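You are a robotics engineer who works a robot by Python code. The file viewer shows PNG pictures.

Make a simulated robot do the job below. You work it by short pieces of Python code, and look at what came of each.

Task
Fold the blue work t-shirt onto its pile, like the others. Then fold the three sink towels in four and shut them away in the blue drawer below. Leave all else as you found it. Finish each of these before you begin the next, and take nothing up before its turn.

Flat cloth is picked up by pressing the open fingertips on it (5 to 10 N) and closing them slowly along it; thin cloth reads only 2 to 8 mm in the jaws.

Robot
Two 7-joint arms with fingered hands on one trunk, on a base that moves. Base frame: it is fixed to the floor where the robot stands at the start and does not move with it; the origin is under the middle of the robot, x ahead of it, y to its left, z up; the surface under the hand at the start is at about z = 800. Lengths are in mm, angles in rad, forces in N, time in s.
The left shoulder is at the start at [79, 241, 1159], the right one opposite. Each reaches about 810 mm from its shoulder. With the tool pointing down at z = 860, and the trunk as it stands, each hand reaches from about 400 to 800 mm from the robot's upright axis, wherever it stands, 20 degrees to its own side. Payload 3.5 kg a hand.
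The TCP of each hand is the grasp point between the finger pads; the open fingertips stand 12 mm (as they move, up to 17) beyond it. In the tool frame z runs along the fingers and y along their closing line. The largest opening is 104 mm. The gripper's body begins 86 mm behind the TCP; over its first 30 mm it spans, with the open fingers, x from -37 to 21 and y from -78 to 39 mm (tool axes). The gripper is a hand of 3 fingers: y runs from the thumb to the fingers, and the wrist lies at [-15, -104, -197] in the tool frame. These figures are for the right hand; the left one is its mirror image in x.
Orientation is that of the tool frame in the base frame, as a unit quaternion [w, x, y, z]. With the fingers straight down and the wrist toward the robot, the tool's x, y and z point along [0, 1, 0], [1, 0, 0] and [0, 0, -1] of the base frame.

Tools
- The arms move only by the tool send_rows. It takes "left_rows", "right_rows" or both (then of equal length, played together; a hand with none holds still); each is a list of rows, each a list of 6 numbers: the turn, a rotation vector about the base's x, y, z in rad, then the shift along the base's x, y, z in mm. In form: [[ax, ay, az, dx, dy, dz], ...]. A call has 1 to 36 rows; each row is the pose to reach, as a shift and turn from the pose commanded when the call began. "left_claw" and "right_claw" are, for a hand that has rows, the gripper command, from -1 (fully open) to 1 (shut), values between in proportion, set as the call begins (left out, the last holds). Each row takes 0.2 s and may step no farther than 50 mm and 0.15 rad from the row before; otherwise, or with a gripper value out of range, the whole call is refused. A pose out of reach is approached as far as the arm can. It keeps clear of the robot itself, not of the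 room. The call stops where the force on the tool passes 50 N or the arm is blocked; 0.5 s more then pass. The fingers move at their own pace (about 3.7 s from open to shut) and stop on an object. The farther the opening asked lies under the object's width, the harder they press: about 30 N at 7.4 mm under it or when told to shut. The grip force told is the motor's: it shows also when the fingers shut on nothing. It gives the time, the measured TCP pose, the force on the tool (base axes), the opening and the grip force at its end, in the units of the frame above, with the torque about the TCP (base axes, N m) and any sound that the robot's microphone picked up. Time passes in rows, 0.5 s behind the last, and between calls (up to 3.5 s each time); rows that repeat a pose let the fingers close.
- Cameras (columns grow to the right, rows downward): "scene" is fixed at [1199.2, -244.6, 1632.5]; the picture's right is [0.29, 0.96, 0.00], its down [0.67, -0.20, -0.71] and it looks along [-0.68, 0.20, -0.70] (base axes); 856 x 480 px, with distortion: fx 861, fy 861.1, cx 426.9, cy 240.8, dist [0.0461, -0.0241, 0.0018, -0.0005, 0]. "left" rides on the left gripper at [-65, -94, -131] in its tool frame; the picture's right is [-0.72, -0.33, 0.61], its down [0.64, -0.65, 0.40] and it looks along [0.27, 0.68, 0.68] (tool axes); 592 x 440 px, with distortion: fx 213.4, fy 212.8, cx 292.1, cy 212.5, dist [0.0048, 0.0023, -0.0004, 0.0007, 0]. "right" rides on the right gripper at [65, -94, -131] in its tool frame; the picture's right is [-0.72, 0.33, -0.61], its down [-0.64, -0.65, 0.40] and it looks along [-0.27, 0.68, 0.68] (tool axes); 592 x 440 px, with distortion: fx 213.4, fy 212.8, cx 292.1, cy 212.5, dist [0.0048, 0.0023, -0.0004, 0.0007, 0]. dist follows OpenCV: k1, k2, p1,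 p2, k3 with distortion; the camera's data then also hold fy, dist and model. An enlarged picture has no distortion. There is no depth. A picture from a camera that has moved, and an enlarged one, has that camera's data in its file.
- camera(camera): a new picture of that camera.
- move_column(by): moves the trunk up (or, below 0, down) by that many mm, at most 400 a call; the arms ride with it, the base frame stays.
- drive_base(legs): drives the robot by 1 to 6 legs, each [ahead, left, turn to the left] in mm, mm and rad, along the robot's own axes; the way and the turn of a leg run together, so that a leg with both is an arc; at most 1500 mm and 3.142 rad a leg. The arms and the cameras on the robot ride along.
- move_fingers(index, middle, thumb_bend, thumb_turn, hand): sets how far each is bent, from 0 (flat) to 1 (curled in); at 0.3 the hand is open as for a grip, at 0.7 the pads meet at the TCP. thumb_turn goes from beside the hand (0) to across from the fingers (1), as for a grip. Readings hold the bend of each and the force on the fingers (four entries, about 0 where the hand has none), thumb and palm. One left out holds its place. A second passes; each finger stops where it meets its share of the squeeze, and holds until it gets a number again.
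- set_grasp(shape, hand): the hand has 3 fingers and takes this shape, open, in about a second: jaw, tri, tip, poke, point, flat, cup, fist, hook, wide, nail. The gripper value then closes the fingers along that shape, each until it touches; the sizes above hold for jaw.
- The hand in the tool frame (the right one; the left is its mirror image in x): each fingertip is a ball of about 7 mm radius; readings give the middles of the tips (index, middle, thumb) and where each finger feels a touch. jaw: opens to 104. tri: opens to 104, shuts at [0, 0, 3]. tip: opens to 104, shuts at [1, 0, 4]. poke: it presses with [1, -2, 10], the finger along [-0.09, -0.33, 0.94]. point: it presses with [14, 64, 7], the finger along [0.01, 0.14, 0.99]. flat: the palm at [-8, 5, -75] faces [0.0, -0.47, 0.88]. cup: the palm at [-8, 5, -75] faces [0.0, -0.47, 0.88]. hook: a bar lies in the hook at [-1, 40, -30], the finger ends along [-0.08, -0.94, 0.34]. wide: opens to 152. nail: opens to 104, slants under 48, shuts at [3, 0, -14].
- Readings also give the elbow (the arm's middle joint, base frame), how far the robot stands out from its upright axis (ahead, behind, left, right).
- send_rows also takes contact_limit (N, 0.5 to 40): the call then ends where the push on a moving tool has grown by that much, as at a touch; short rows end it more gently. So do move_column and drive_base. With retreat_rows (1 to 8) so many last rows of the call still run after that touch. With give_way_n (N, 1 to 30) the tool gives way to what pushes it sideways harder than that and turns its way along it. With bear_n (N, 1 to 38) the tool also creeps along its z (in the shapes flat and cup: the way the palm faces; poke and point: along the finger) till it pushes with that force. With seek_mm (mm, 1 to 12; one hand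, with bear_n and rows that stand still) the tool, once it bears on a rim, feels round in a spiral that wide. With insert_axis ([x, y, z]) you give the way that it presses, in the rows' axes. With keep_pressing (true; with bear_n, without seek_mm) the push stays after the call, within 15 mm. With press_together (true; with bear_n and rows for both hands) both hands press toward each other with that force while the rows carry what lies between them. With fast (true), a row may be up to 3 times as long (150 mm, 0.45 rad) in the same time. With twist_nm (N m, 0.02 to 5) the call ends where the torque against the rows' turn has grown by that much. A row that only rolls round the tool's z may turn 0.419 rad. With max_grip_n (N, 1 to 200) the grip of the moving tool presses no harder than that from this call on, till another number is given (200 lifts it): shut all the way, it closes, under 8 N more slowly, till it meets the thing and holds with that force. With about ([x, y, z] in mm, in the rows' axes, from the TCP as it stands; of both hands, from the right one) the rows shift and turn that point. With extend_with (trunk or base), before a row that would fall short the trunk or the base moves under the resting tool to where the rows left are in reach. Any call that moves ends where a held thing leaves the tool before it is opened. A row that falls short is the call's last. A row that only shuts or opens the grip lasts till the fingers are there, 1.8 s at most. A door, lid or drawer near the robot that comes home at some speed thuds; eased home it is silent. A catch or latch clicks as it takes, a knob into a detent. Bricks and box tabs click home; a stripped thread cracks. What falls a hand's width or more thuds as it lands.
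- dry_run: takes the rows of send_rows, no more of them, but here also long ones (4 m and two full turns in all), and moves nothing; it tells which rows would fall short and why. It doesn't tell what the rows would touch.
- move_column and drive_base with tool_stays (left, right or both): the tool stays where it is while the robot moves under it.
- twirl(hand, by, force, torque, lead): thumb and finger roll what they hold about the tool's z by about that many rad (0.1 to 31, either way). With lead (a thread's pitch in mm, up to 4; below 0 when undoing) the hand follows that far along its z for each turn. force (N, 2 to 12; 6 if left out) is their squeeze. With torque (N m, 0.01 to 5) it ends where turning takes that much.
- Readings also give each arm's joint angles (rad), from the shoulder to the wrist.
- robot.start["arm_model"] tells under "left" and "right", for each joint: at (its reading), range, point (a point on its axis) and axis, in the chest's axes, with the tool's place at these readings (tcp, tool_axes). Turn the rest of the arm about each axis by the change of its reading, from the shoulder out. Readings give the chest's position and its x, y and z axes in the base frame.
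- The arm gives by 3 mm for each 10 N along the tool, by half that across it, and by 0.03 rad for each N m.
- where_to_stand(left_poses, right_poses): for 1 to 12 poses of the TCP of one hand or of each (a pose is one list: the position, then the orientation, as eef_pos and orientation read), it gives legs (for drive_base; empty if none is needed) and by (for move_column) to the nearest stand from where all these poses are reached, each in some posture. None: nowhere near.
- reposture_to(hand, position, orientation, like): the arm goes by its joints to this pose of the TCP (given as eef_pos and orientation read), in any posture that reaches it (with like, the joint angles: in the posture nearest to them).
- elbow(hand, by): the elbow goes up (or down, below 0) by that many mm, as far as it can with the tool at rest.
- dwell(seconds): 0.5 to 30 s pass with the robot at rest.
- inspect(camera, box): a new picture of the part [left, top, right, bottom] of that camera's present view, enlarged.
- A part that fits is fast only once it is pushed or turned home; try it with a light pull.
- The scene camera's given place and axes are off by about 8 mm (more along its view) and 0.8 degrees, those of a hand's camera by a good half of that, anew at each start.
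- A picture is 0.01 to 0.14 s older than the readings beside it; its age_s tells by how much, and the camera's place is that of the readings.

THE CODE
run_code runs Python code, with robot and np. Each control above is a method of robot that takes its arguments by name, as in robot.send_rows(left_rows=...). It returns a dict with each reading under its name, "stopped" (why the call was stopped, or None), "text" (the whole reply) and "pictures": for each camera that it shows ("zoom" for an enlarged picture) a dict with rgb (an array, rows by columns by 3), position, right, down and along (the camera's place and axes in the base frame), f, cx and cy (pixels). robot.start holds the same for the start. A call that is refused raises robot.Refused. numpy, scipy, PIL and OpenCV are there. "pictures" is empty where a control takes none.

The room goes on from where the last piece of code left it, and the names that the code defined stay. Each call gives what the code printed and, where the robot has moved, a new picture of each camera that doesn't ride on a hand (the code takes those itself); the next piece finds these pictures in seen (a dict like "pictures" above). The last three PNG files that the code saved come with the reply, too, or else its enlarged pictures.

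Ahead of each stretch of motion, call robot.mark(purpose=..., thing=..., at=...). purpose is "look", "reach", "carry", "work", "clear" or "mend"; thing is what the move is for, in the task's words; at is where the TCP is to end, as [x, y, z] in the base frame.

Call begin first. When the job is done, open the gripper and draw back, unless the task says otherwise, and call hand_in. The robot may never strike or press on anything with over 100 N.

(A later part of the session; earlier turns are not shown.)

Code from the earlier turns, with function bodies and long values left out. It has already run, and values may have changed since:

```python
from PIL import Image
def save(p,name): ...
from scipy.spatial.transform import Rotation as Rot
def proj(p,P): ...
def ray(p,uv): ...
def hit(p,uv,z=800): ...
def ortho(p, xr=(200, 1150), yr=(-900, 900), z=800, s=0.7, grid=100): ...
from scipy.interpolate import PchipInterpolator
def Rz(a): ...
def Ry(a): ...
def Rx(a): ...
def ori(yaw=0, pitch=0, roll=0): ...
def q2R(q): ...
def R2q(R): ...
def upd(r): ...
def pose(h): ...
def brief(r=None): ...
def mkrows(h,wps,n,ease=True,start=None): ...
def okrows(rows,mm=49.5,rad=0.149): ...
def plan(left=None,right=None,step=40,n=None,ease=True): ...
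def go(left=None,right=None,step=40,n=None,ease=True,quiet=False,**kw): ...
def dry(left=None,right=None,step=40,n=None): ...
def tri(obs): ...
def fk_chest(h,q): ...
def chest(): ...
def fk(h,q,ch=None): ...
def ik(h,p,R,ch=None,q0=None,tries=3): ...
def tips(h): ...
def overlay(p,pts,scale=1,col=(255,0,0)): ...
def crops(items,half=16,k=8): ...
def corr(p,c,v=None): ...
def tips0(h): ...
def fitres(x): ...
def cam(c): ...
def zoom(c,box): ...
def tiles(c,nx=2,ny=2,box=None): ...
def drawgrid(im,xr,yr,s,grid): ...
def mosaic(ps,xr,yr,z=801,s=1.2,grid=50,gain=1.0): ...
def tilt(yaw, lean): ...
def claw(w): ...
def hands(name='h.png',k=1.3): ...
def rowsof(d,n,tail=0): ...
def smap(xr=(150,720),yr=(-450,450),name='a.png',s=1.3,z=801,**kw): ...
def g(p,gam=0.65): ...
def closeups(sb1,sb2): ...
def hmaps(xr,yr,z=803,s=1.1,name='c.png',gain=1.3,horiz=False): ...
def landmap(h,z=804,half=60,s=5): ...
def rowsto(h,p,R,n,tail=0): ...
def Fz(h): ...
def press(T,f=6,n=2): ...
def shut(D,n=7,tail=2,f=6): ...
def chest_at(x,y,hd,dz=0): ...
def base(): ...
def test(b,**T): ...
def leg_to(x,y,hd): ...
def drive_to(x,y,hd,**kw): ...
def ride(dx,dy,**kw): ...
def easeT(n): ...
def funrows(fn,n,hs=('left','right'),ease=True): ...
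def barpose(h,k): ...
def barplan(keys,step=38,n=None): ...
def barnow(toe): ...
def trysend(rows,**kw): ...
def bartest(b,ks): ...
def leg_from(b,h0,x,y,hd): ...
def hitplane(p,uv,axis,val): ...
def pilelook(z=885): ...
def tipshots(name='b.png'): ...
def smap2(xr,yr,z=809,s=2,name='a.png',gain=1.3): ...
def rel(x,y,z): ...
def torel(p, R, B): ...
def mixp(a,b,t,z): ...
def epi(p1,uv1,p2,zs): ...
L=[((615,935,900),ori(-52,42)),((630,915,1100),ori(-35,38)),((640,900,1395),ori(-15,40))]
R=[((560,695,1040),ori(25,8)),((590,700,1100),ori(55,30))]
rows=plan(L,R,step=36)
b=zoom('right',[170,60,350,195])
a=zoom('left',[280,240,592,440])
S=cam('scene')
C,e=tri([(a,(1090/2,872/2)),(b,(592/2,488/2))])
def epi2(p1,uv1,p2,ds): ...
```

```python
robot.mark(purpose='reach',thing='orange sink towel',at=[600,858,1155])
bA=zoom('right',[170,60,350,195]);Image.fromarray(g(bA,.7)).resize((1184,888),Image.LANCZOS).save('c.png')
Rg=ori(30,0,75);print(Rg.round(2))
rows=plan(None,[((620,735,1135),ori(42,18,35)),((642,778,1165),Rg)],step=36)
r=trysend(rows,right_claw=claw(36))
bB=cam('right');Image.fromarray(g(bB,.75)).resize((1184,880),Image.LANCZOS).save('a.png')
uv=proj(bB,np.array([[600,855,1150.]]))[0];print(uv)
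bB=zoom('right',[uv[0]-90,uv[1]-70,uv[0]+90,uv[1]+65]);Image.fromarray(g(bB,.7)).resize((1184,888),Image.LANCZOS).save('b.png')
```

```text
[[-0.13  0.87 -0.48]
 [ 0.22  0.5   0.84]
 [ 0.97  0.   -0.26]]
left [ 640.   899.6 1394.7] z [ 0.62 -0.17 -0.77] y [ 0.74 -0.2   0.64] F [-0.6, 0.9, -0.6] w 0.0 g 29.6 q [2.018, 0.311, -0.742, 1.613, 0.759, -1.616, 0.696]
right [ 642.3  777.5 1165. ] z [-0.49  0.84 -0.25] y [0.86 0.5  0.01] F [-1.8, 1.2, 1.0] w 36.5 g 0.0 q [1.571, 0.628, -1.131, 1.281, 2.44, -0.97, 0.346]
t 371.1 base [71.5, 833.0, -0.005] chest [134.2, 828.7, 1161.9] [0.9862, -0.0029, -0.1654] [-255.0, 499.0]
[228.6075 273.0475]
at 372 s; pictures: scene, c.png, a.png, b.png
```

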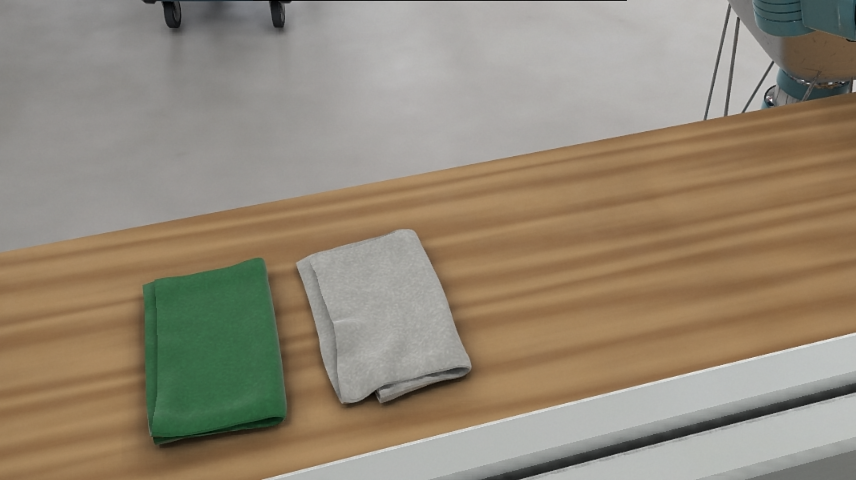

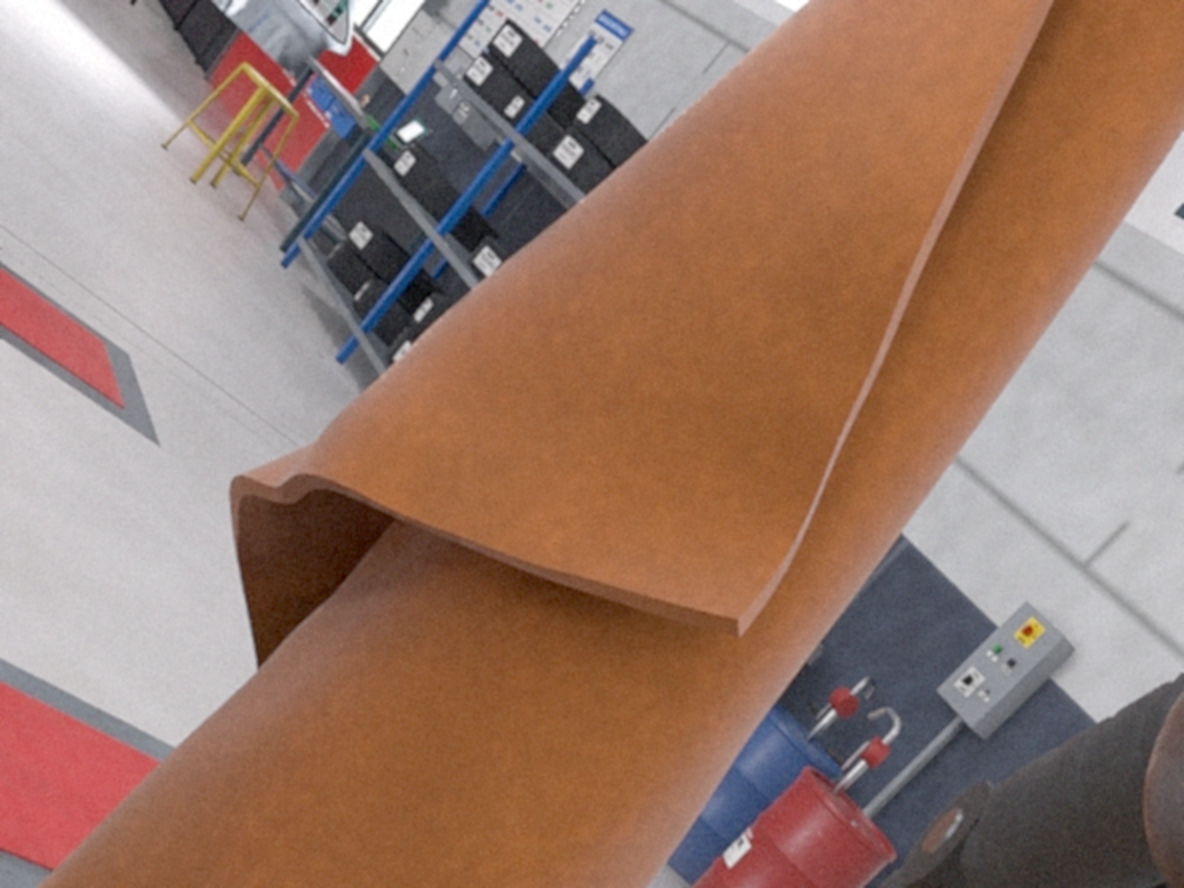

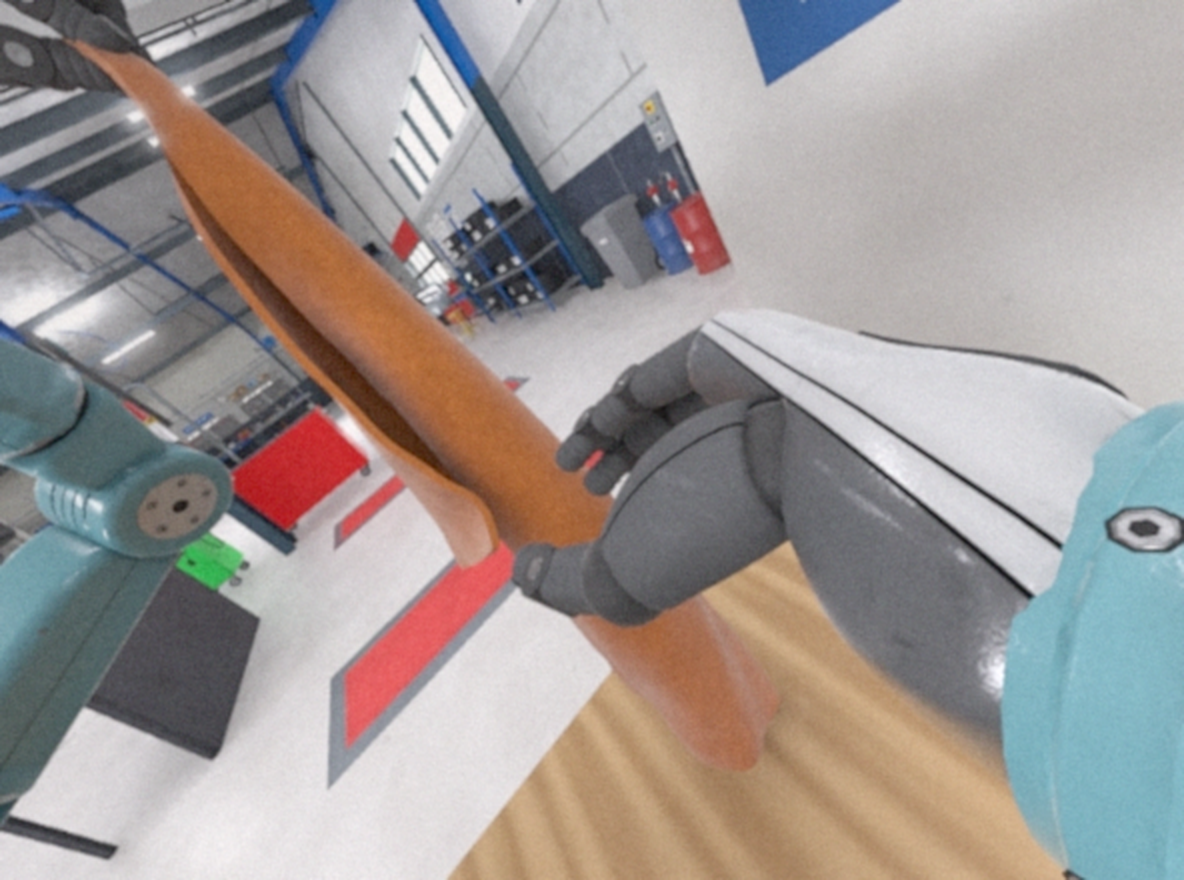

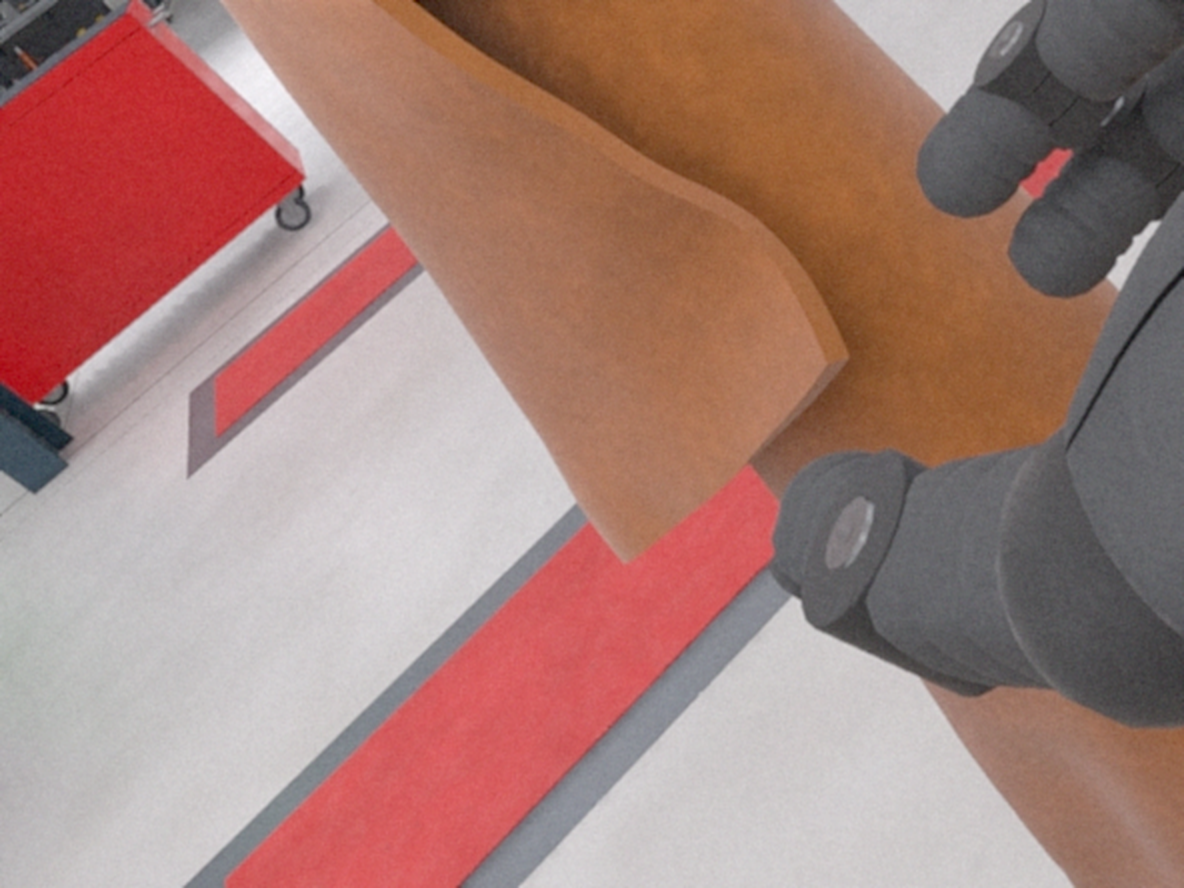

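```python
ims=[];ims2=[];PP=[]
for i in range(4):
    a=zoom('left',[440,320,592,434]);b=zoom('right',[170,200,330,320]);PP.append((a,b))
    ims.append(g(a,.7));ims2.append(g(b,.7))
    if i<3: r=upd(robot.dwell(seconds=0.7))
Image.fromarray(np.vstack([np.hstack(ims[:2]),np.hstack(ims[2:])])).save('a.png')
Image.fromarray(np.vstack([np.hstack(ims2[:2]),np.hstack(ims2[2:])])).save('b.png')
```

```text
at 376 s; pictures: scene, a.png, b.png
```

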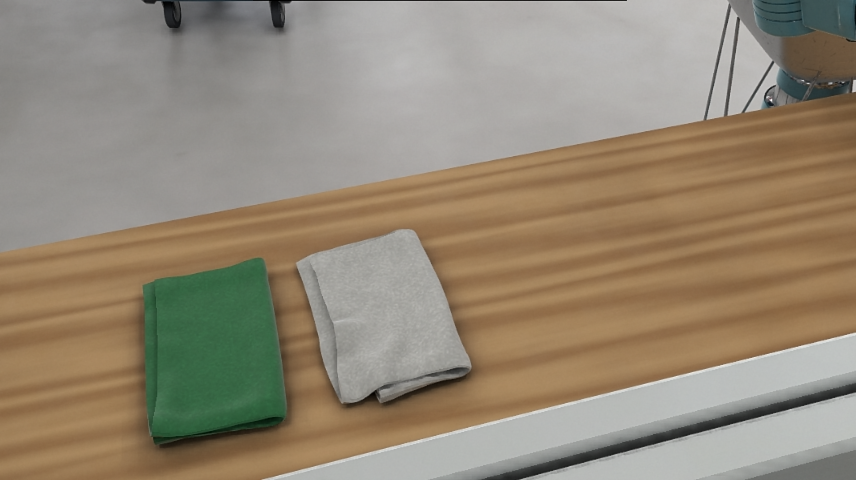

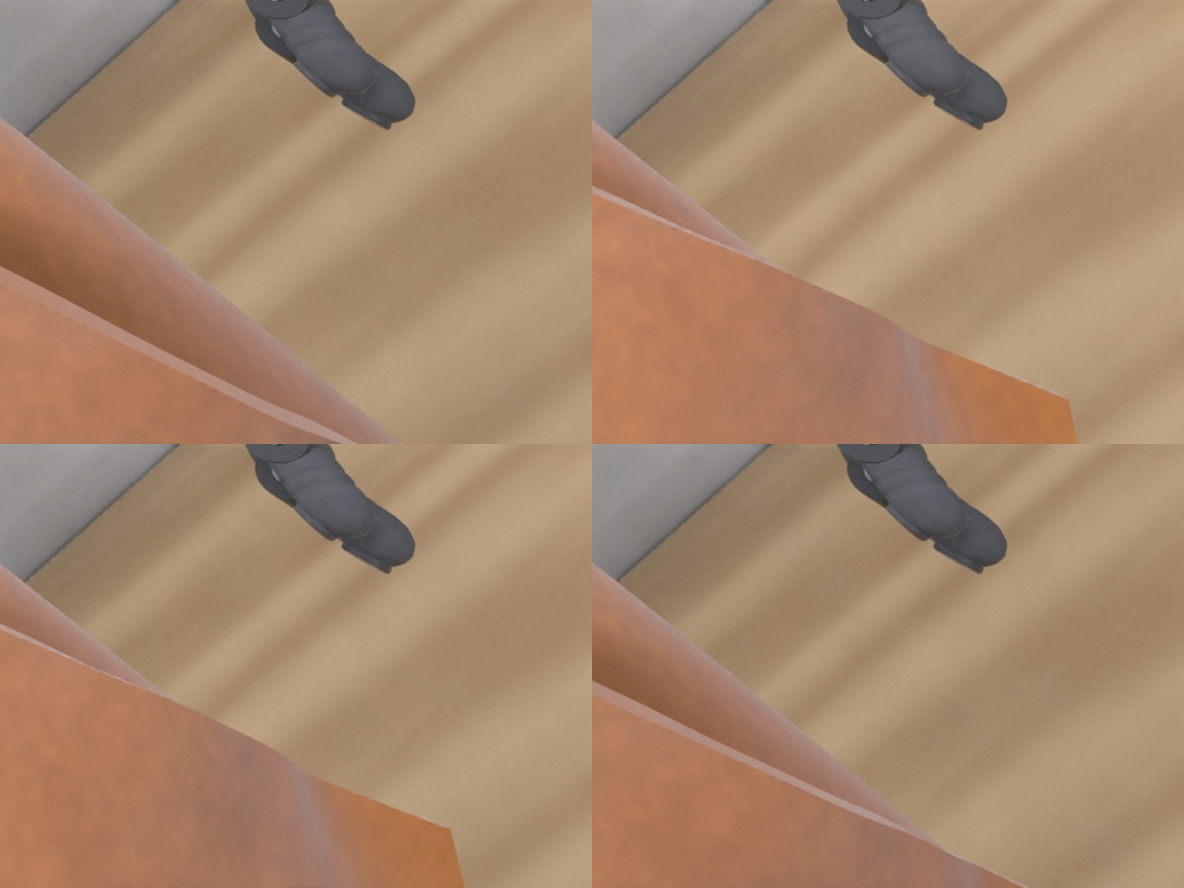

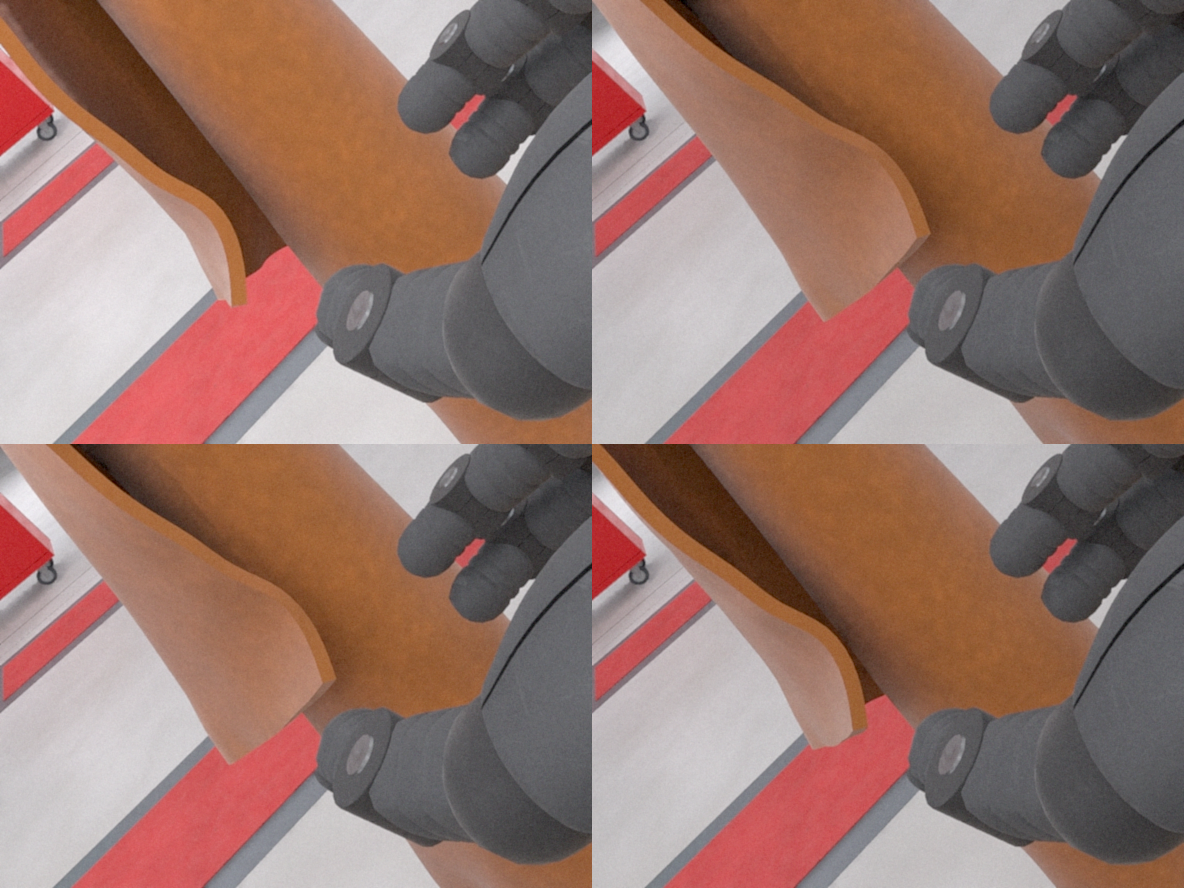

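```python
C1,e=tri([(PP[1][0],(477,400)),(PP[1][1],(324,236))]);print(C1,e)
C2,e=tri([(PP[2][0],(450,384)),(PP[2][1],(323,237))]);print(C2,e)
C3,e=tri([(bA,(740/2,620/2)),(PP[2][1],(323,237))]);print(C3,e)
pr,Rr=pose('right');print('tool',(C2-pr)@Rr)
for i,uv in((0,(236,303)),(3,(261,289))):
    b=PP[i][1];o=np.array(b['position']);q=hitplane(b,uv,1,850.);dd=(q-o)/np.linalg.norm(q-o);p=o+dd*np.linalg.norm(C2-o);print(i,p,(p-pr)@Rr)
print('edge bend',tri([(PP[2][0],(305,328)),(PP[2][1],(270,145))]))
print('long edge fold',tri([(bA,(305/2,478/2)),(PP[2][1],(232,318))]))
print('roll sides at z1135:',[np.round(hitplane(PP[2][1],uv,1,890.)) for uv in [(302,272),(500,180)]],[np.round(hitplane(bA,uv,1,890.)) for uv in [(390/2,522/2),(800/2,660/2)]])
```

```text
[ 625.6293  836.2703 1142.3579] [array([-10.5,  -7. ]), array([-1.5,  5.3])]
[ 627.0247  837.0145 1143.0825] [array([3.9, 2.6]), array([ 0.6, -2. ])]
[ 626.8964  830.6217 1145.3438] [array([ 0.2, -3. ]), array([3.8, 1.2])]
tool [-6.1768 16.8101 62.6701]
0 [ 598.8496  837.9513 1147.0951] [ 1.6987 -7.0039 76.1491]
3 [ 605.676   837.4451 1144.9507] [-1.4033 -1.3835 72.9487]
edge bend (array([ 633.7469,  851.2678, 1167.6951]), [array([-0.9, -0.7]), array([-0.1,  0.5])])
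long edge fold (array([ 585.9825,  913.6958, 1100.3032]), [array([ 0.1, -4.8]), array([4.9, 1.4])])
roll sides at z1135: [array([ 614.,  890., 1108.]), array([ 691.,  890., 1073.])] [array([ 595.,  890., 1107.]), array([ 698.,  890., 1140.])]
at 376 s; pictures: none, as the robot has not moved
```

```python
G=np.array([609.5,851,1153.])
go(None,[(G-Rg[:,2]*45,Rg),(G,Rg)],n=5,right_claw=claw(42))
b=zoom('right',[170,180,350,315]);a=zoom('left',[440,320,592,434])
Image.fromarray(np.hstack([g(a,.7),g(b,.7)])).save('a.png')
```

```text
left [ 640.   899.5 1394.7] z [ 0.62 -0.17 -0.77] y [ 0.74 -0.2   0.64] F [-0.2, 0.9, -0.7] w 0.0 g 29.5 q [2.019, 0.311, -0.742, 1.611, 0.759, -1.618, 0.696]
right [ 609.   851.8 1153. ] z [-0.48  0.84 -0.26] y [ 0.87  0.5  -0.  ] F [-1.0, 1.3, 0.5] w 41.6 g 0.2 q [1.593, 0.588, -1.244, 1.494, 2.353, -0.712, 0.494]
t 377.8 base [71.5, 833.0, -0.005] chest [134.4, 828.7, 1161.4] [0.9861, -0.0028, -0.166] [-255.0, 499.0]
at 378 s; pictures: scene, a.png
```

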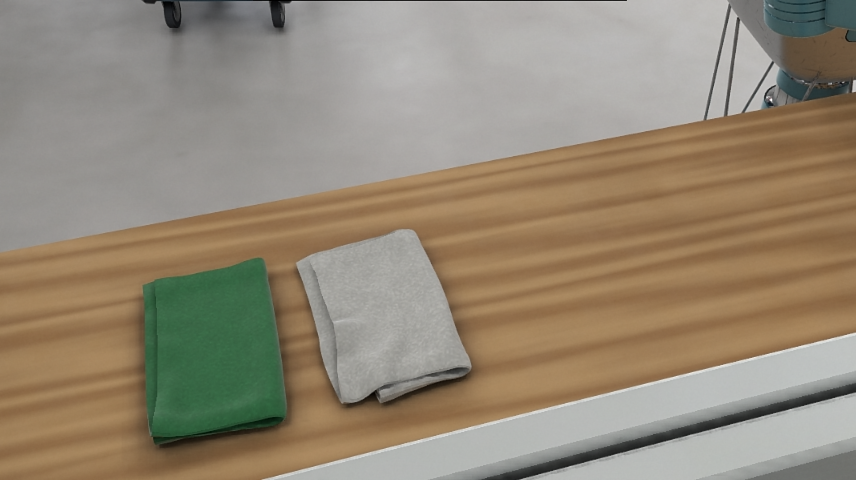

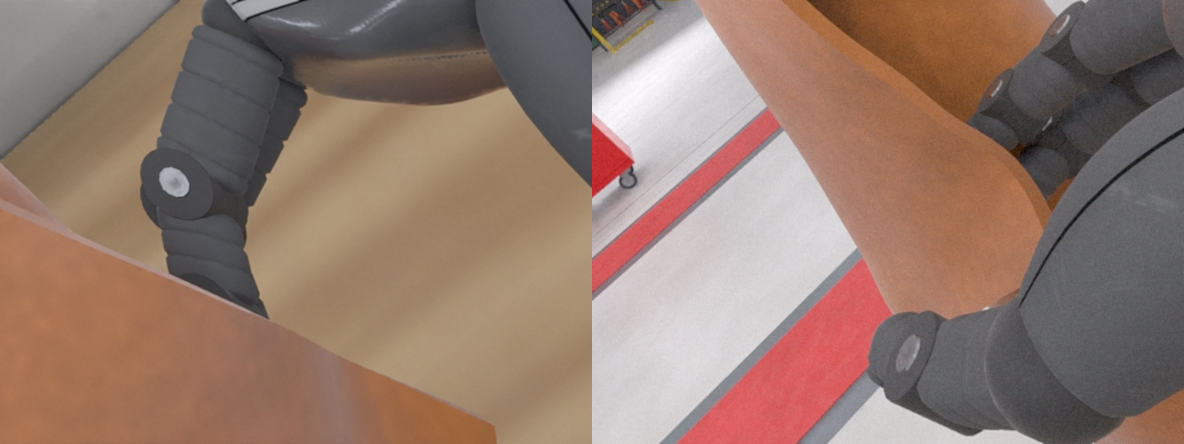

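```python
shut({'right':Rg[:,1]*2},n=3,tail=1,f=None)
b=zoom('right',[170,180,350,315]);a=zoom('left',[440,320,592,434])
Image.fromarray(np.hstack([g(a,.7),g(b,.7)])).save('a.png');hands()
print(np.linalg.norm(pose('left')[0]-pose('right')[0]), robot.start['arm_model']['left']['range'])
B1=(-143,230,0)
for yl in (45,60,75,90):
    print('yaw',yl)
    test(B1,left=[((397,350,1330),ori(yl,25)),((190,350,1240),ori(yl,12)),((620,350,1050),ori(yl,10)),((380,350,830),ori(yl,0)),((380,350,830),ori(yl,0,-25))])
```

```text
left [ 640.   899.5 1394.7] z [ 0.62 -0.16 -0.76] y [ 0.74 -0.2   0.64] F [-0.4, 1.0, -0.8] w 0.0 g 29.9 q [2.019, 0.311, -0.742, 1.611, 0.759, -1.618, 0.696]
right [ 610.7  852.2 1153.3] z [-0.48  0.84 -0.26] y [ 0.87  0.5  -0.  ] F [-1.6, 1.6, 1.0] w 0.0 g 30.2 q [1.593, 0.583, -1.243, 1.485, 2.353, -0.716, 0.49]
t 384.8 base [71.5, 833.0, -0.005] chest [134.3, 828.7, 1161.4] [0.9861, -0.0029, -0.1659] [-255.0, 499.0]
247.72916663162624 [[-1.15192, 2.96706], [-0.40143, 2.56563], [-2.56563, 2.56563], [0.03491, 2.51327], [-2.86234, 2.86234], [-2.00713, 2.00713], [-3.00197, 3.00197]]
yaw 45
(-143, 230, 0)
   l 0 [ 2.59  0.1  -1.73  1.25  1.27 -2.01  1.56]
   l 0 [ 2.88  0.32 -1.65  2.02  2.04 -2.01  2.24]
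   l 27 [ 1.84 -0.24 -1.55  0.2   0.81 -1.35  1.27]
   l 0 [ 1.29  0.36 -1.45  1.71  0.57 -1.89  2.01]
   l 0 [ 0.92  0.53 -1.17  2.    0.14 -1.68  2.07]
yaw 60
(-143, 230, 0)
   l 0 [ 2.68 -0.12 -2.05  0.96  1.52 -2.01  1.6 ]
   l 2 [ 2.97  0.21 -1.83  1.9   2.18 -2.01  2.36]
   l 53 [ 1.86 -0.27 -1.74  0.2   0.97 -1.48  1.49]
   l 0 [ 1.3   0.28 -1.43  1.58  0.64 -2.    2.2 ]
   l 0 [ 0.97  0.42 -1.23  1.91  0.13 -1.89  2.3 ]
yaw 75
(-143, 230, 0)
   l 8 [ 2.66 -0.38 -2.57  0.59  1.92 -2.01  1.52]
   l 20 [ 2.97  0.11 -1.96  1.81  2.29 -2.01  2.5 ]
   l 82 [ 1.86 -0.28 -1.78  0.2   1.01 -1.61  1.69]
   l 0 [ 1.4   0.21 -1.54  1.43  0.86 -2.01  2.47]
   l 0 [ 1.2   0.34 -1.47  1.78  0.4  -2.01  2.71]
yaw 90
(-143, 230, 0)
   l 62 [ 2.74 -0.31 -2.57  0.83  1.99 -2.01  1.79]
   l 34 [ 2.97  0.03 -2.1   1.72  2.43 -2.01  2.64]
   l 110 [ 1.86 -0.28 -1.73  0.2   0.99 -1.75  1.88]
   l 0 [ 1.46  0.14 -1.6   1.26  1.05 -2.01  2.68]
   l 0 [ 0.58 -0.17 -0.59  1.62 -0.75 -2.01  1.98]
at 385 s; pictures: scene, a.png, h.png
```

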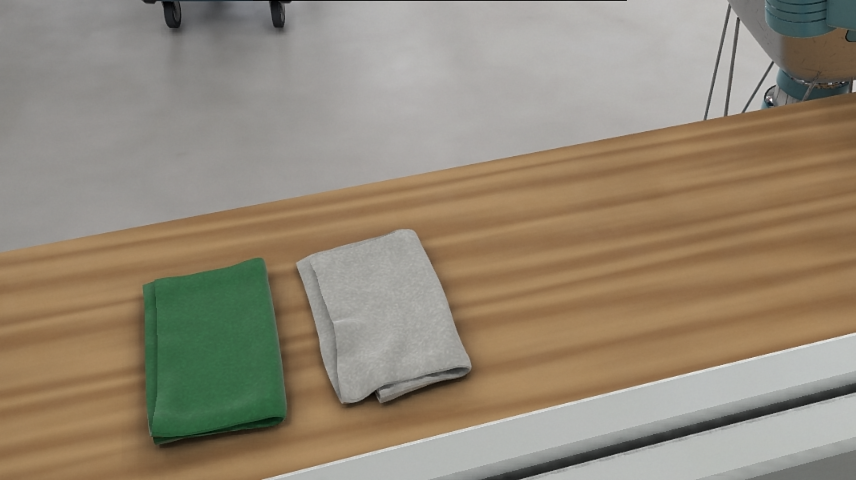

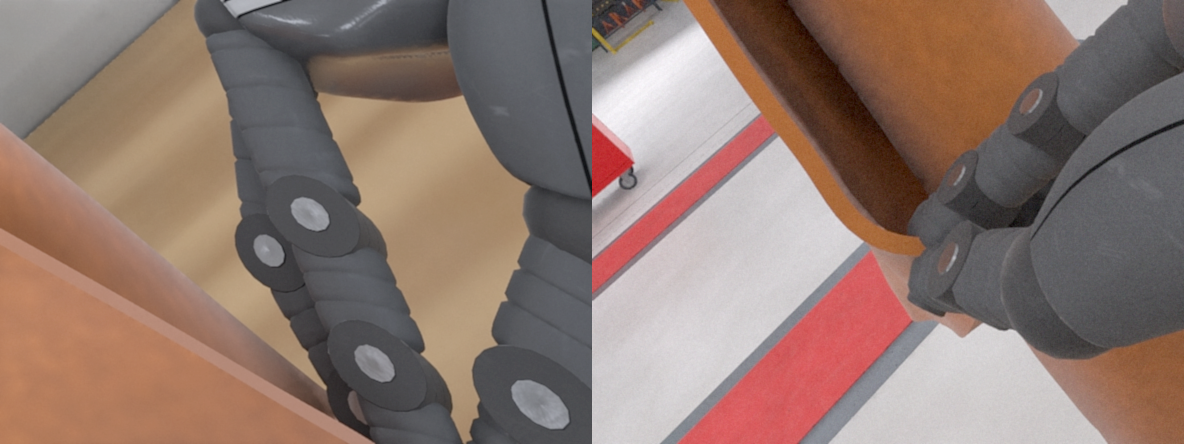

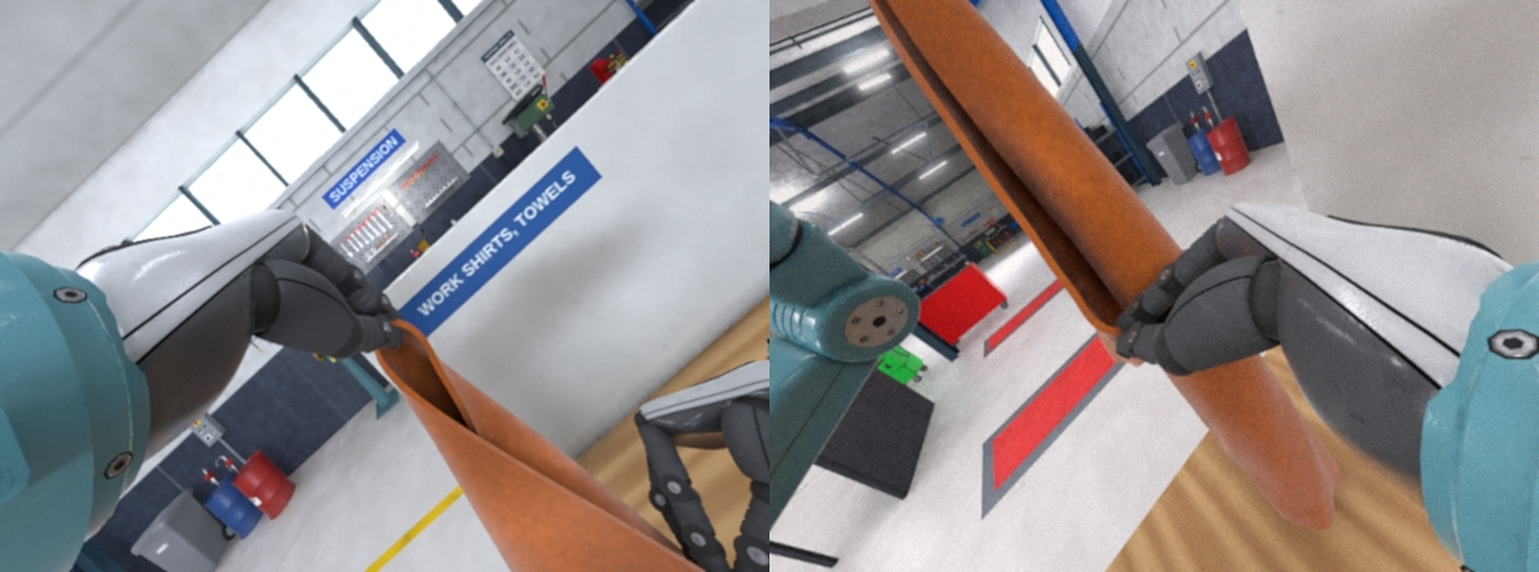

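```python
robot.mark(purpose='work',thing='orange sink towel',at=[620,700,1330])
L=[((632,912,1375),ori(5,35)),((622,922,1345),ori(30,28)),((620,925,1330),ori(45,25))]
R=[((600,790,1185),ori(24,8,60)),((605,728,1255),ori(12,20,35)),((620,700,1330),ori(0,30,12))]
rows=plan(L,R,n=13)
for i in range(13):
    print(round(np.linalg.norm(pose('left')[0]+rows['left_rows'][i][3:]-pose('right')[0]-rows['right_rows'][i][3:])),end=' ')
r=trysend(rows)
hands();tipshots()
```

```text
244 238 233 228 224 220 218 216 217 218 221 224 225 left [ 620.4  925.1 1330.8] z [ 0.3   0.3  -0.91] y [0.64 0.64 0.42] F [-1.6, 0.2, -1.6] w 0.0 g 30.2 q [2.564, 0.021, -1.698, 1.14, 1.236, -2.021, 1.527]
right [ 619.9  699.8 1329.7] z [ 0.49  0.21 -0.85] y [ 0.87 -0.    0.5 ] F [-1.5, 0.4, -1.7] w 0.0 g 29.8 q [2.532, 0.719, -1.58, 1.812, 1.304, -1.239, 1.234]
t 388.6 base [71.5, 833.0, -0.005] chest [134.3, 828.7, 1162.0] [0.9862, -0.0029, -0.1655] [-255.0, 499.0]
at 390 s; pictures: scene, h.png, b.png
```

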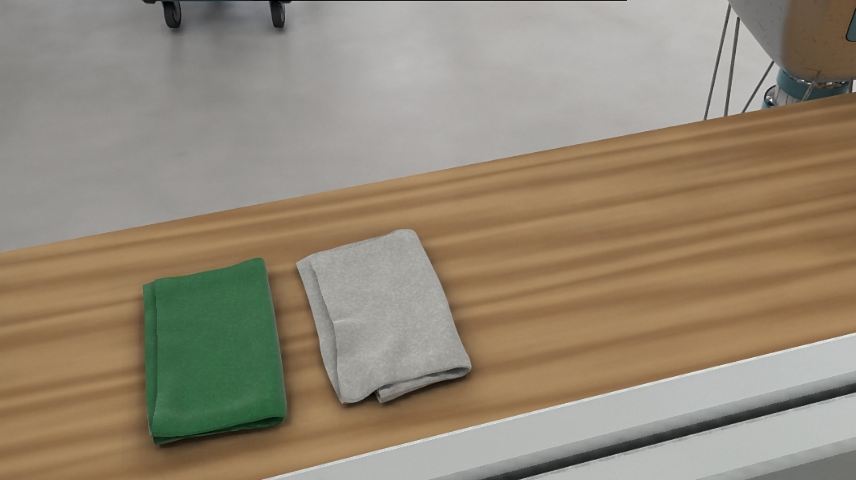

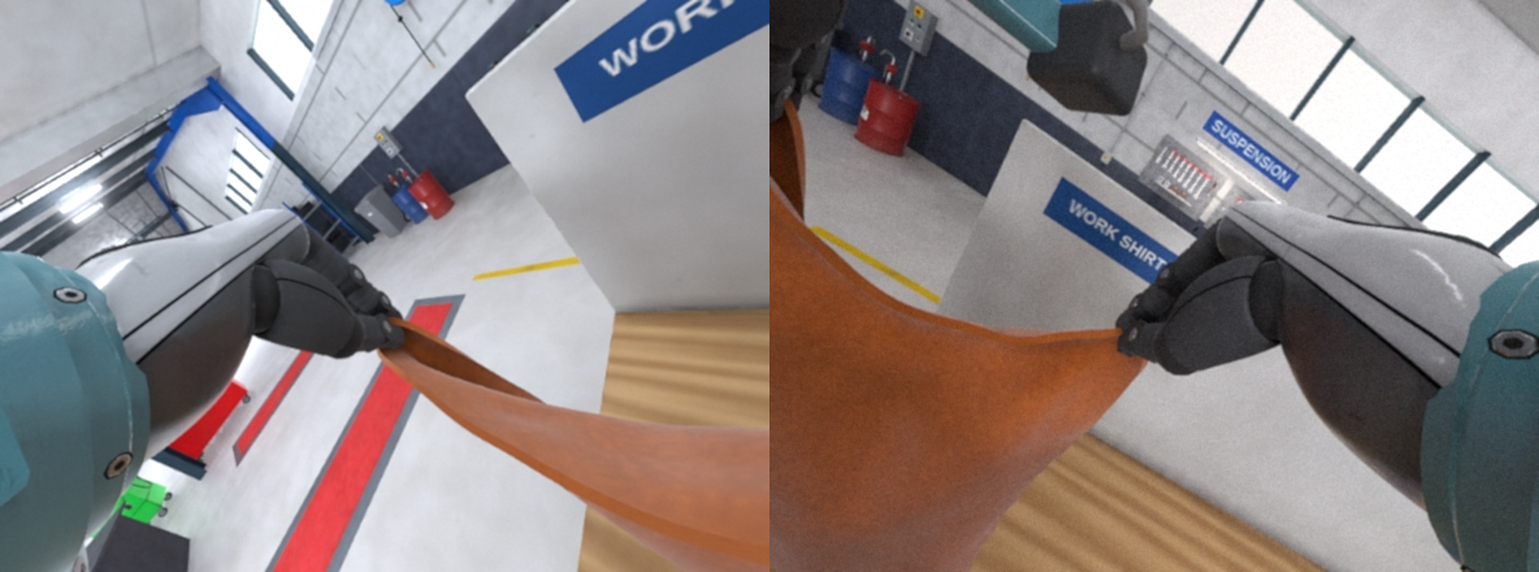

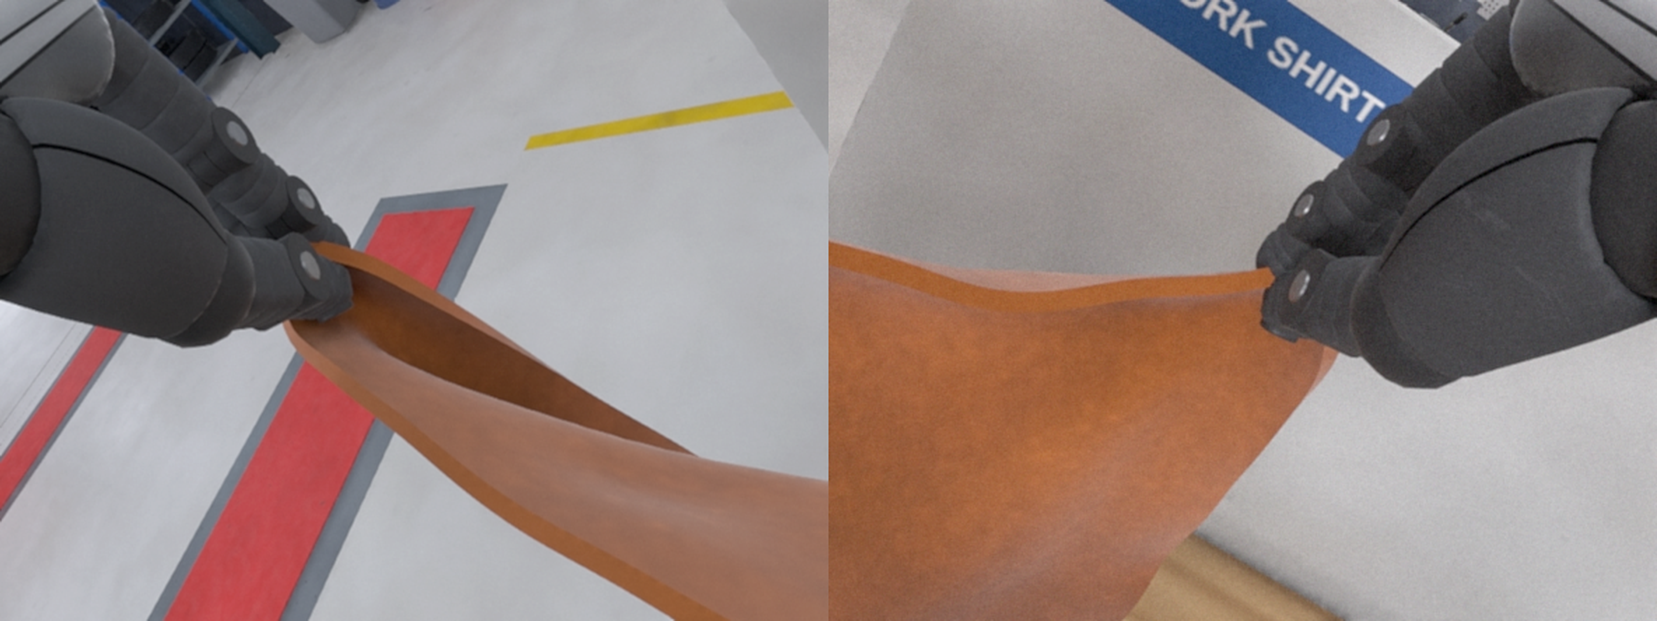

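```python
robot.mark(purpose='carry',thing='orange sink towel',at=[405,350,1330])
drive_to(-143,262,0)
Z=zoom('scene',[440,0,840,300]);Image.fromarray(g(Z,.8)).save('a.png');hands()
```

```text
leg [-213.672 -571.311    0.003]
left [ 407.7  361.1 1331.1] z [ 0.3   0.29 -0.91] y [0.64 0.64 0.42] F [0.0, -1.6, -1.4] w 0.0 g 29.6 q [2.562, 0.023, -1.698, 1.141, 1.234, -2.021, 1.527]
right [ 405.8  135.8 1330.4] z [ 0.49  0.21 -0.85] y [ 0.87 -0.01  0.5 ] F [0.0, 0.4, -1.4] w 0.0 g 29.8 q [2.532, 0.717, -1.58, 1.81, 1.304, -1.239, 1.23]
t 393.4 base [-136.5, 266.9, -0.009] chest [-79.0, 268.4, 1162.1] [0.9862, -0.0107, -0.1652] [-256.0, 498.0]
(array([-136.5,  266.9]), np.float64(-0.6245617164485269))
at 394 s; pictures: scene, a.png, h.png
```

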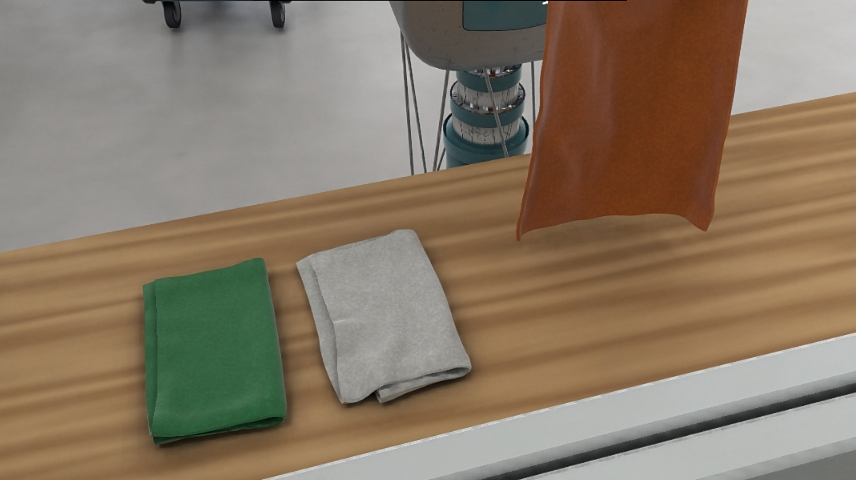

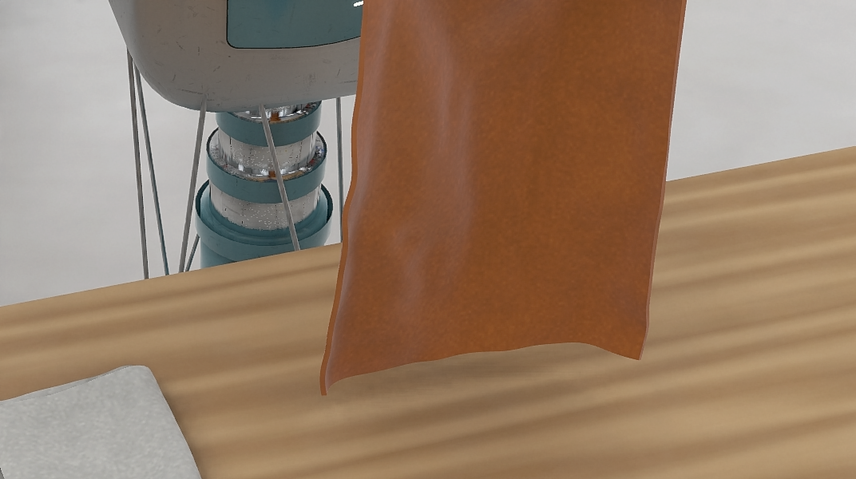

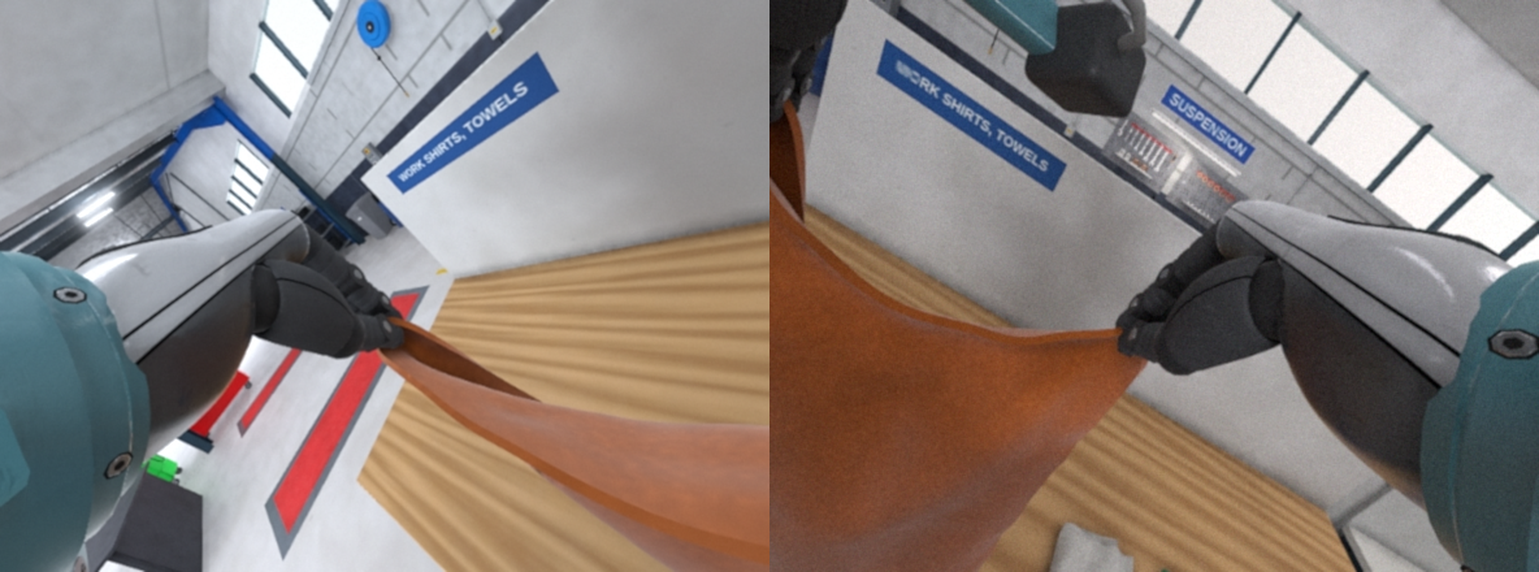

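```python
S=cam('scene')
for uv in [(518,240),(560,222),(620,215),(670,213),(708,231),(546,5),(747,5)]:
    print(uv,[np.round(hitplane(S,uv,0,x)) for x in (385,405,425,445)])
def pose2(h,k):
    x,y,z,psi,half,pL,yL,rL,pR,yR,rR=k;s=1 if h=='left' else -1
    return np.array([x,y,z])+s*half*np.array([-np.sin(np.radians(psi)),np.cos(np.radians(psi)),0]),(ori(yL,pL,rL) if h=='left' else ori(yR,pR,rR))
def plan2(keys,n):
    K=np.array(keys,float);L=[0]
    for i in range(1,len(K)):
        L.append(L[-1]+max(1e-3,max(max(np.linalg.norm(pose2(h,K[i])[0]-pose2(h,K[i-1])[0]),330*Rot.from_matrix(pose2(h,K[i])[1]@pose2(h,K[i-1])[1].T).magnitude()) for h in('left','right'))))
    f=PchipInterpolator(np.array(L)/L[-1],K)
    off={h:pose(h)[0]-pose2(h,K[0])[0] for h in('left','right')}
    def fn(h,t):
        p,R=pose2(h,f(t));return p+off[h]*(1-t),R
    while True:
        o=funrows(fn,n)
        if all(okrows(v) for v in o.values()): return o
        n+=1
K0=[406.7,248.5,1330.7,-0.5,112.7,25,44.5,0,30,-0.5,12]
keys=[K0,[290,248,1327,0,119,20,40,0,22,0,8],[188,248,1305,0,122,13,35,0,13,0,5],[178,248,1232,0,123,12,35,0,12,0,5],[280,248,1218,0,123,15,38,0,15,0,5],[405,248,1212,0,123,22,40,0,22,0,5]]
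rows=plan2(keys,22);print(robot.dry_run(**rows)['text'][:500])
```

```text
(518, 240) [array([385., 127., 777.]), array([405., 118., 798.]), array([425., 108., 819.]), array([445.,  99., 841.])]
(560, 222) [array([385., 189., 795.]), array([405., 178., 816.]), array([425., 167., 836.]), array([445., 156., 857.])]
(620, 215) [array([385., 282., 783.]), array([405., 269., 804.]), array([425., 256., 825.]), array([445., 243., 846.])]
(670, 213) [array([385., 365., 765.]), array([405., 350., 786.]), array([425., 335., 808.]), array([445., 319., 830.])]
(708, 231) [array([385., 442., 707.]), array([405., 425., 730.]), array([425., 407., 753.]), array([445., 390., 776.])]
(546, 5) [array([ 385.,  132., 1139.]), array([ 405.,  123., 1151.]), array([ 425.,  114., 1163.]), array([ 445.,  104., 1175.])]
(747, 5) [array([ 385.,  396., 1095.]), array([ 405.,  380., 1108.]), array([ 425.,  363., 1122.]), array([ 445.,  347., 1135.])]
left hand would fall short: row 8, 9 (row 8: joint 1, 6 at its end (1 is at the shoulder); short by 11.0 mm and 0.017 rad; another posture of the arm reaches the last pose; with extend_with the robot looks for a place from which the rows are in reach)
left fingertips at the last pose, as now bent (base frame): [[411.0, 368.0, 1209.0], [403.0, 378.0, 1209.0], [403.0, 367.0, 1206.0]]
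right fingertips at the last pose, as now bent (base frame): [[407.0, 131.0, 1209.0], [406.0, 113.0, 1207.0], [400.
at 396 s; pictures: scene
```

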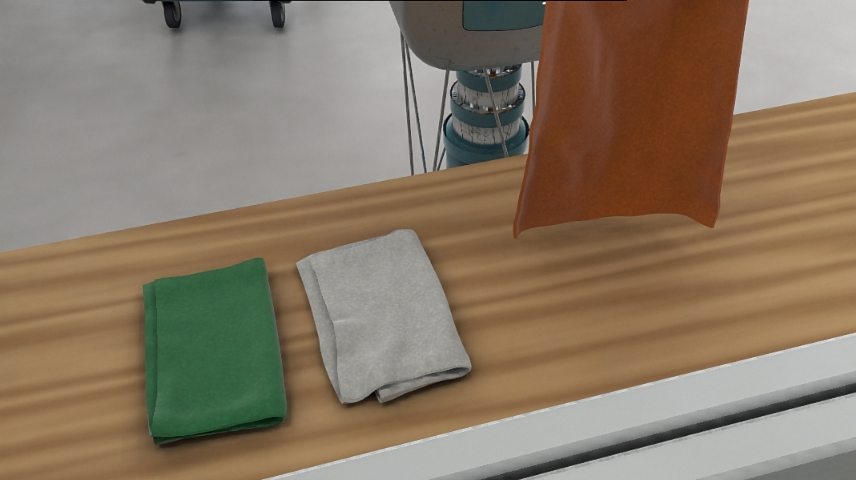

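```python
robot.mark(purpose='work',thing='orange sink towel',at=[405,371,1212])
keys=[K0,[290,248,1322,0,118,20,33,0,22,0,8],[190,248,1280,0,121,13,24,0,13,0,5],[176,248,1218,0,122,10,24,0,10,0,5],[280,248,1212,0,122,14,32,0,14,0,5],[405,248,1212,0,122,22,40,0,22,0,5]]
rows=plan2(keys,24)
r=trysend(rows)
Z=zoom('scene',[440,0,840,300]);Image.fromarray(g(Z,.8)).save('a.png');hands()
```

```text
left [ 405.1  369.5 1211.7] z [ 0.28  0.24 -0.93] y [0.71 0.6  0.37] F [-1.1, -0.2, -1.3] w 0.0 g 30.0 q [2.581, 0.157, -1.941, 1.599, 1.445, -1.78, 1.888]
right [ 404.7  125.9 1211.7] z [ 0.37  0.09 -0.92] y [0.93 0.   0.37] F [-0.1, 1.2, -1.7] w 0.0 g 29.9 q [2.32, 0.757, -1.571, 2.004, 1.169, -1.354, 1.319]
t 400.9 base [-136.6, 266.7, -0.009] chest [-79.0, 268.3, 1162.0] [0.9862, -0.0107, -0.1654] [-256.0, 498.0]
at 401 s; pictures: scene, a.png, h.png
```

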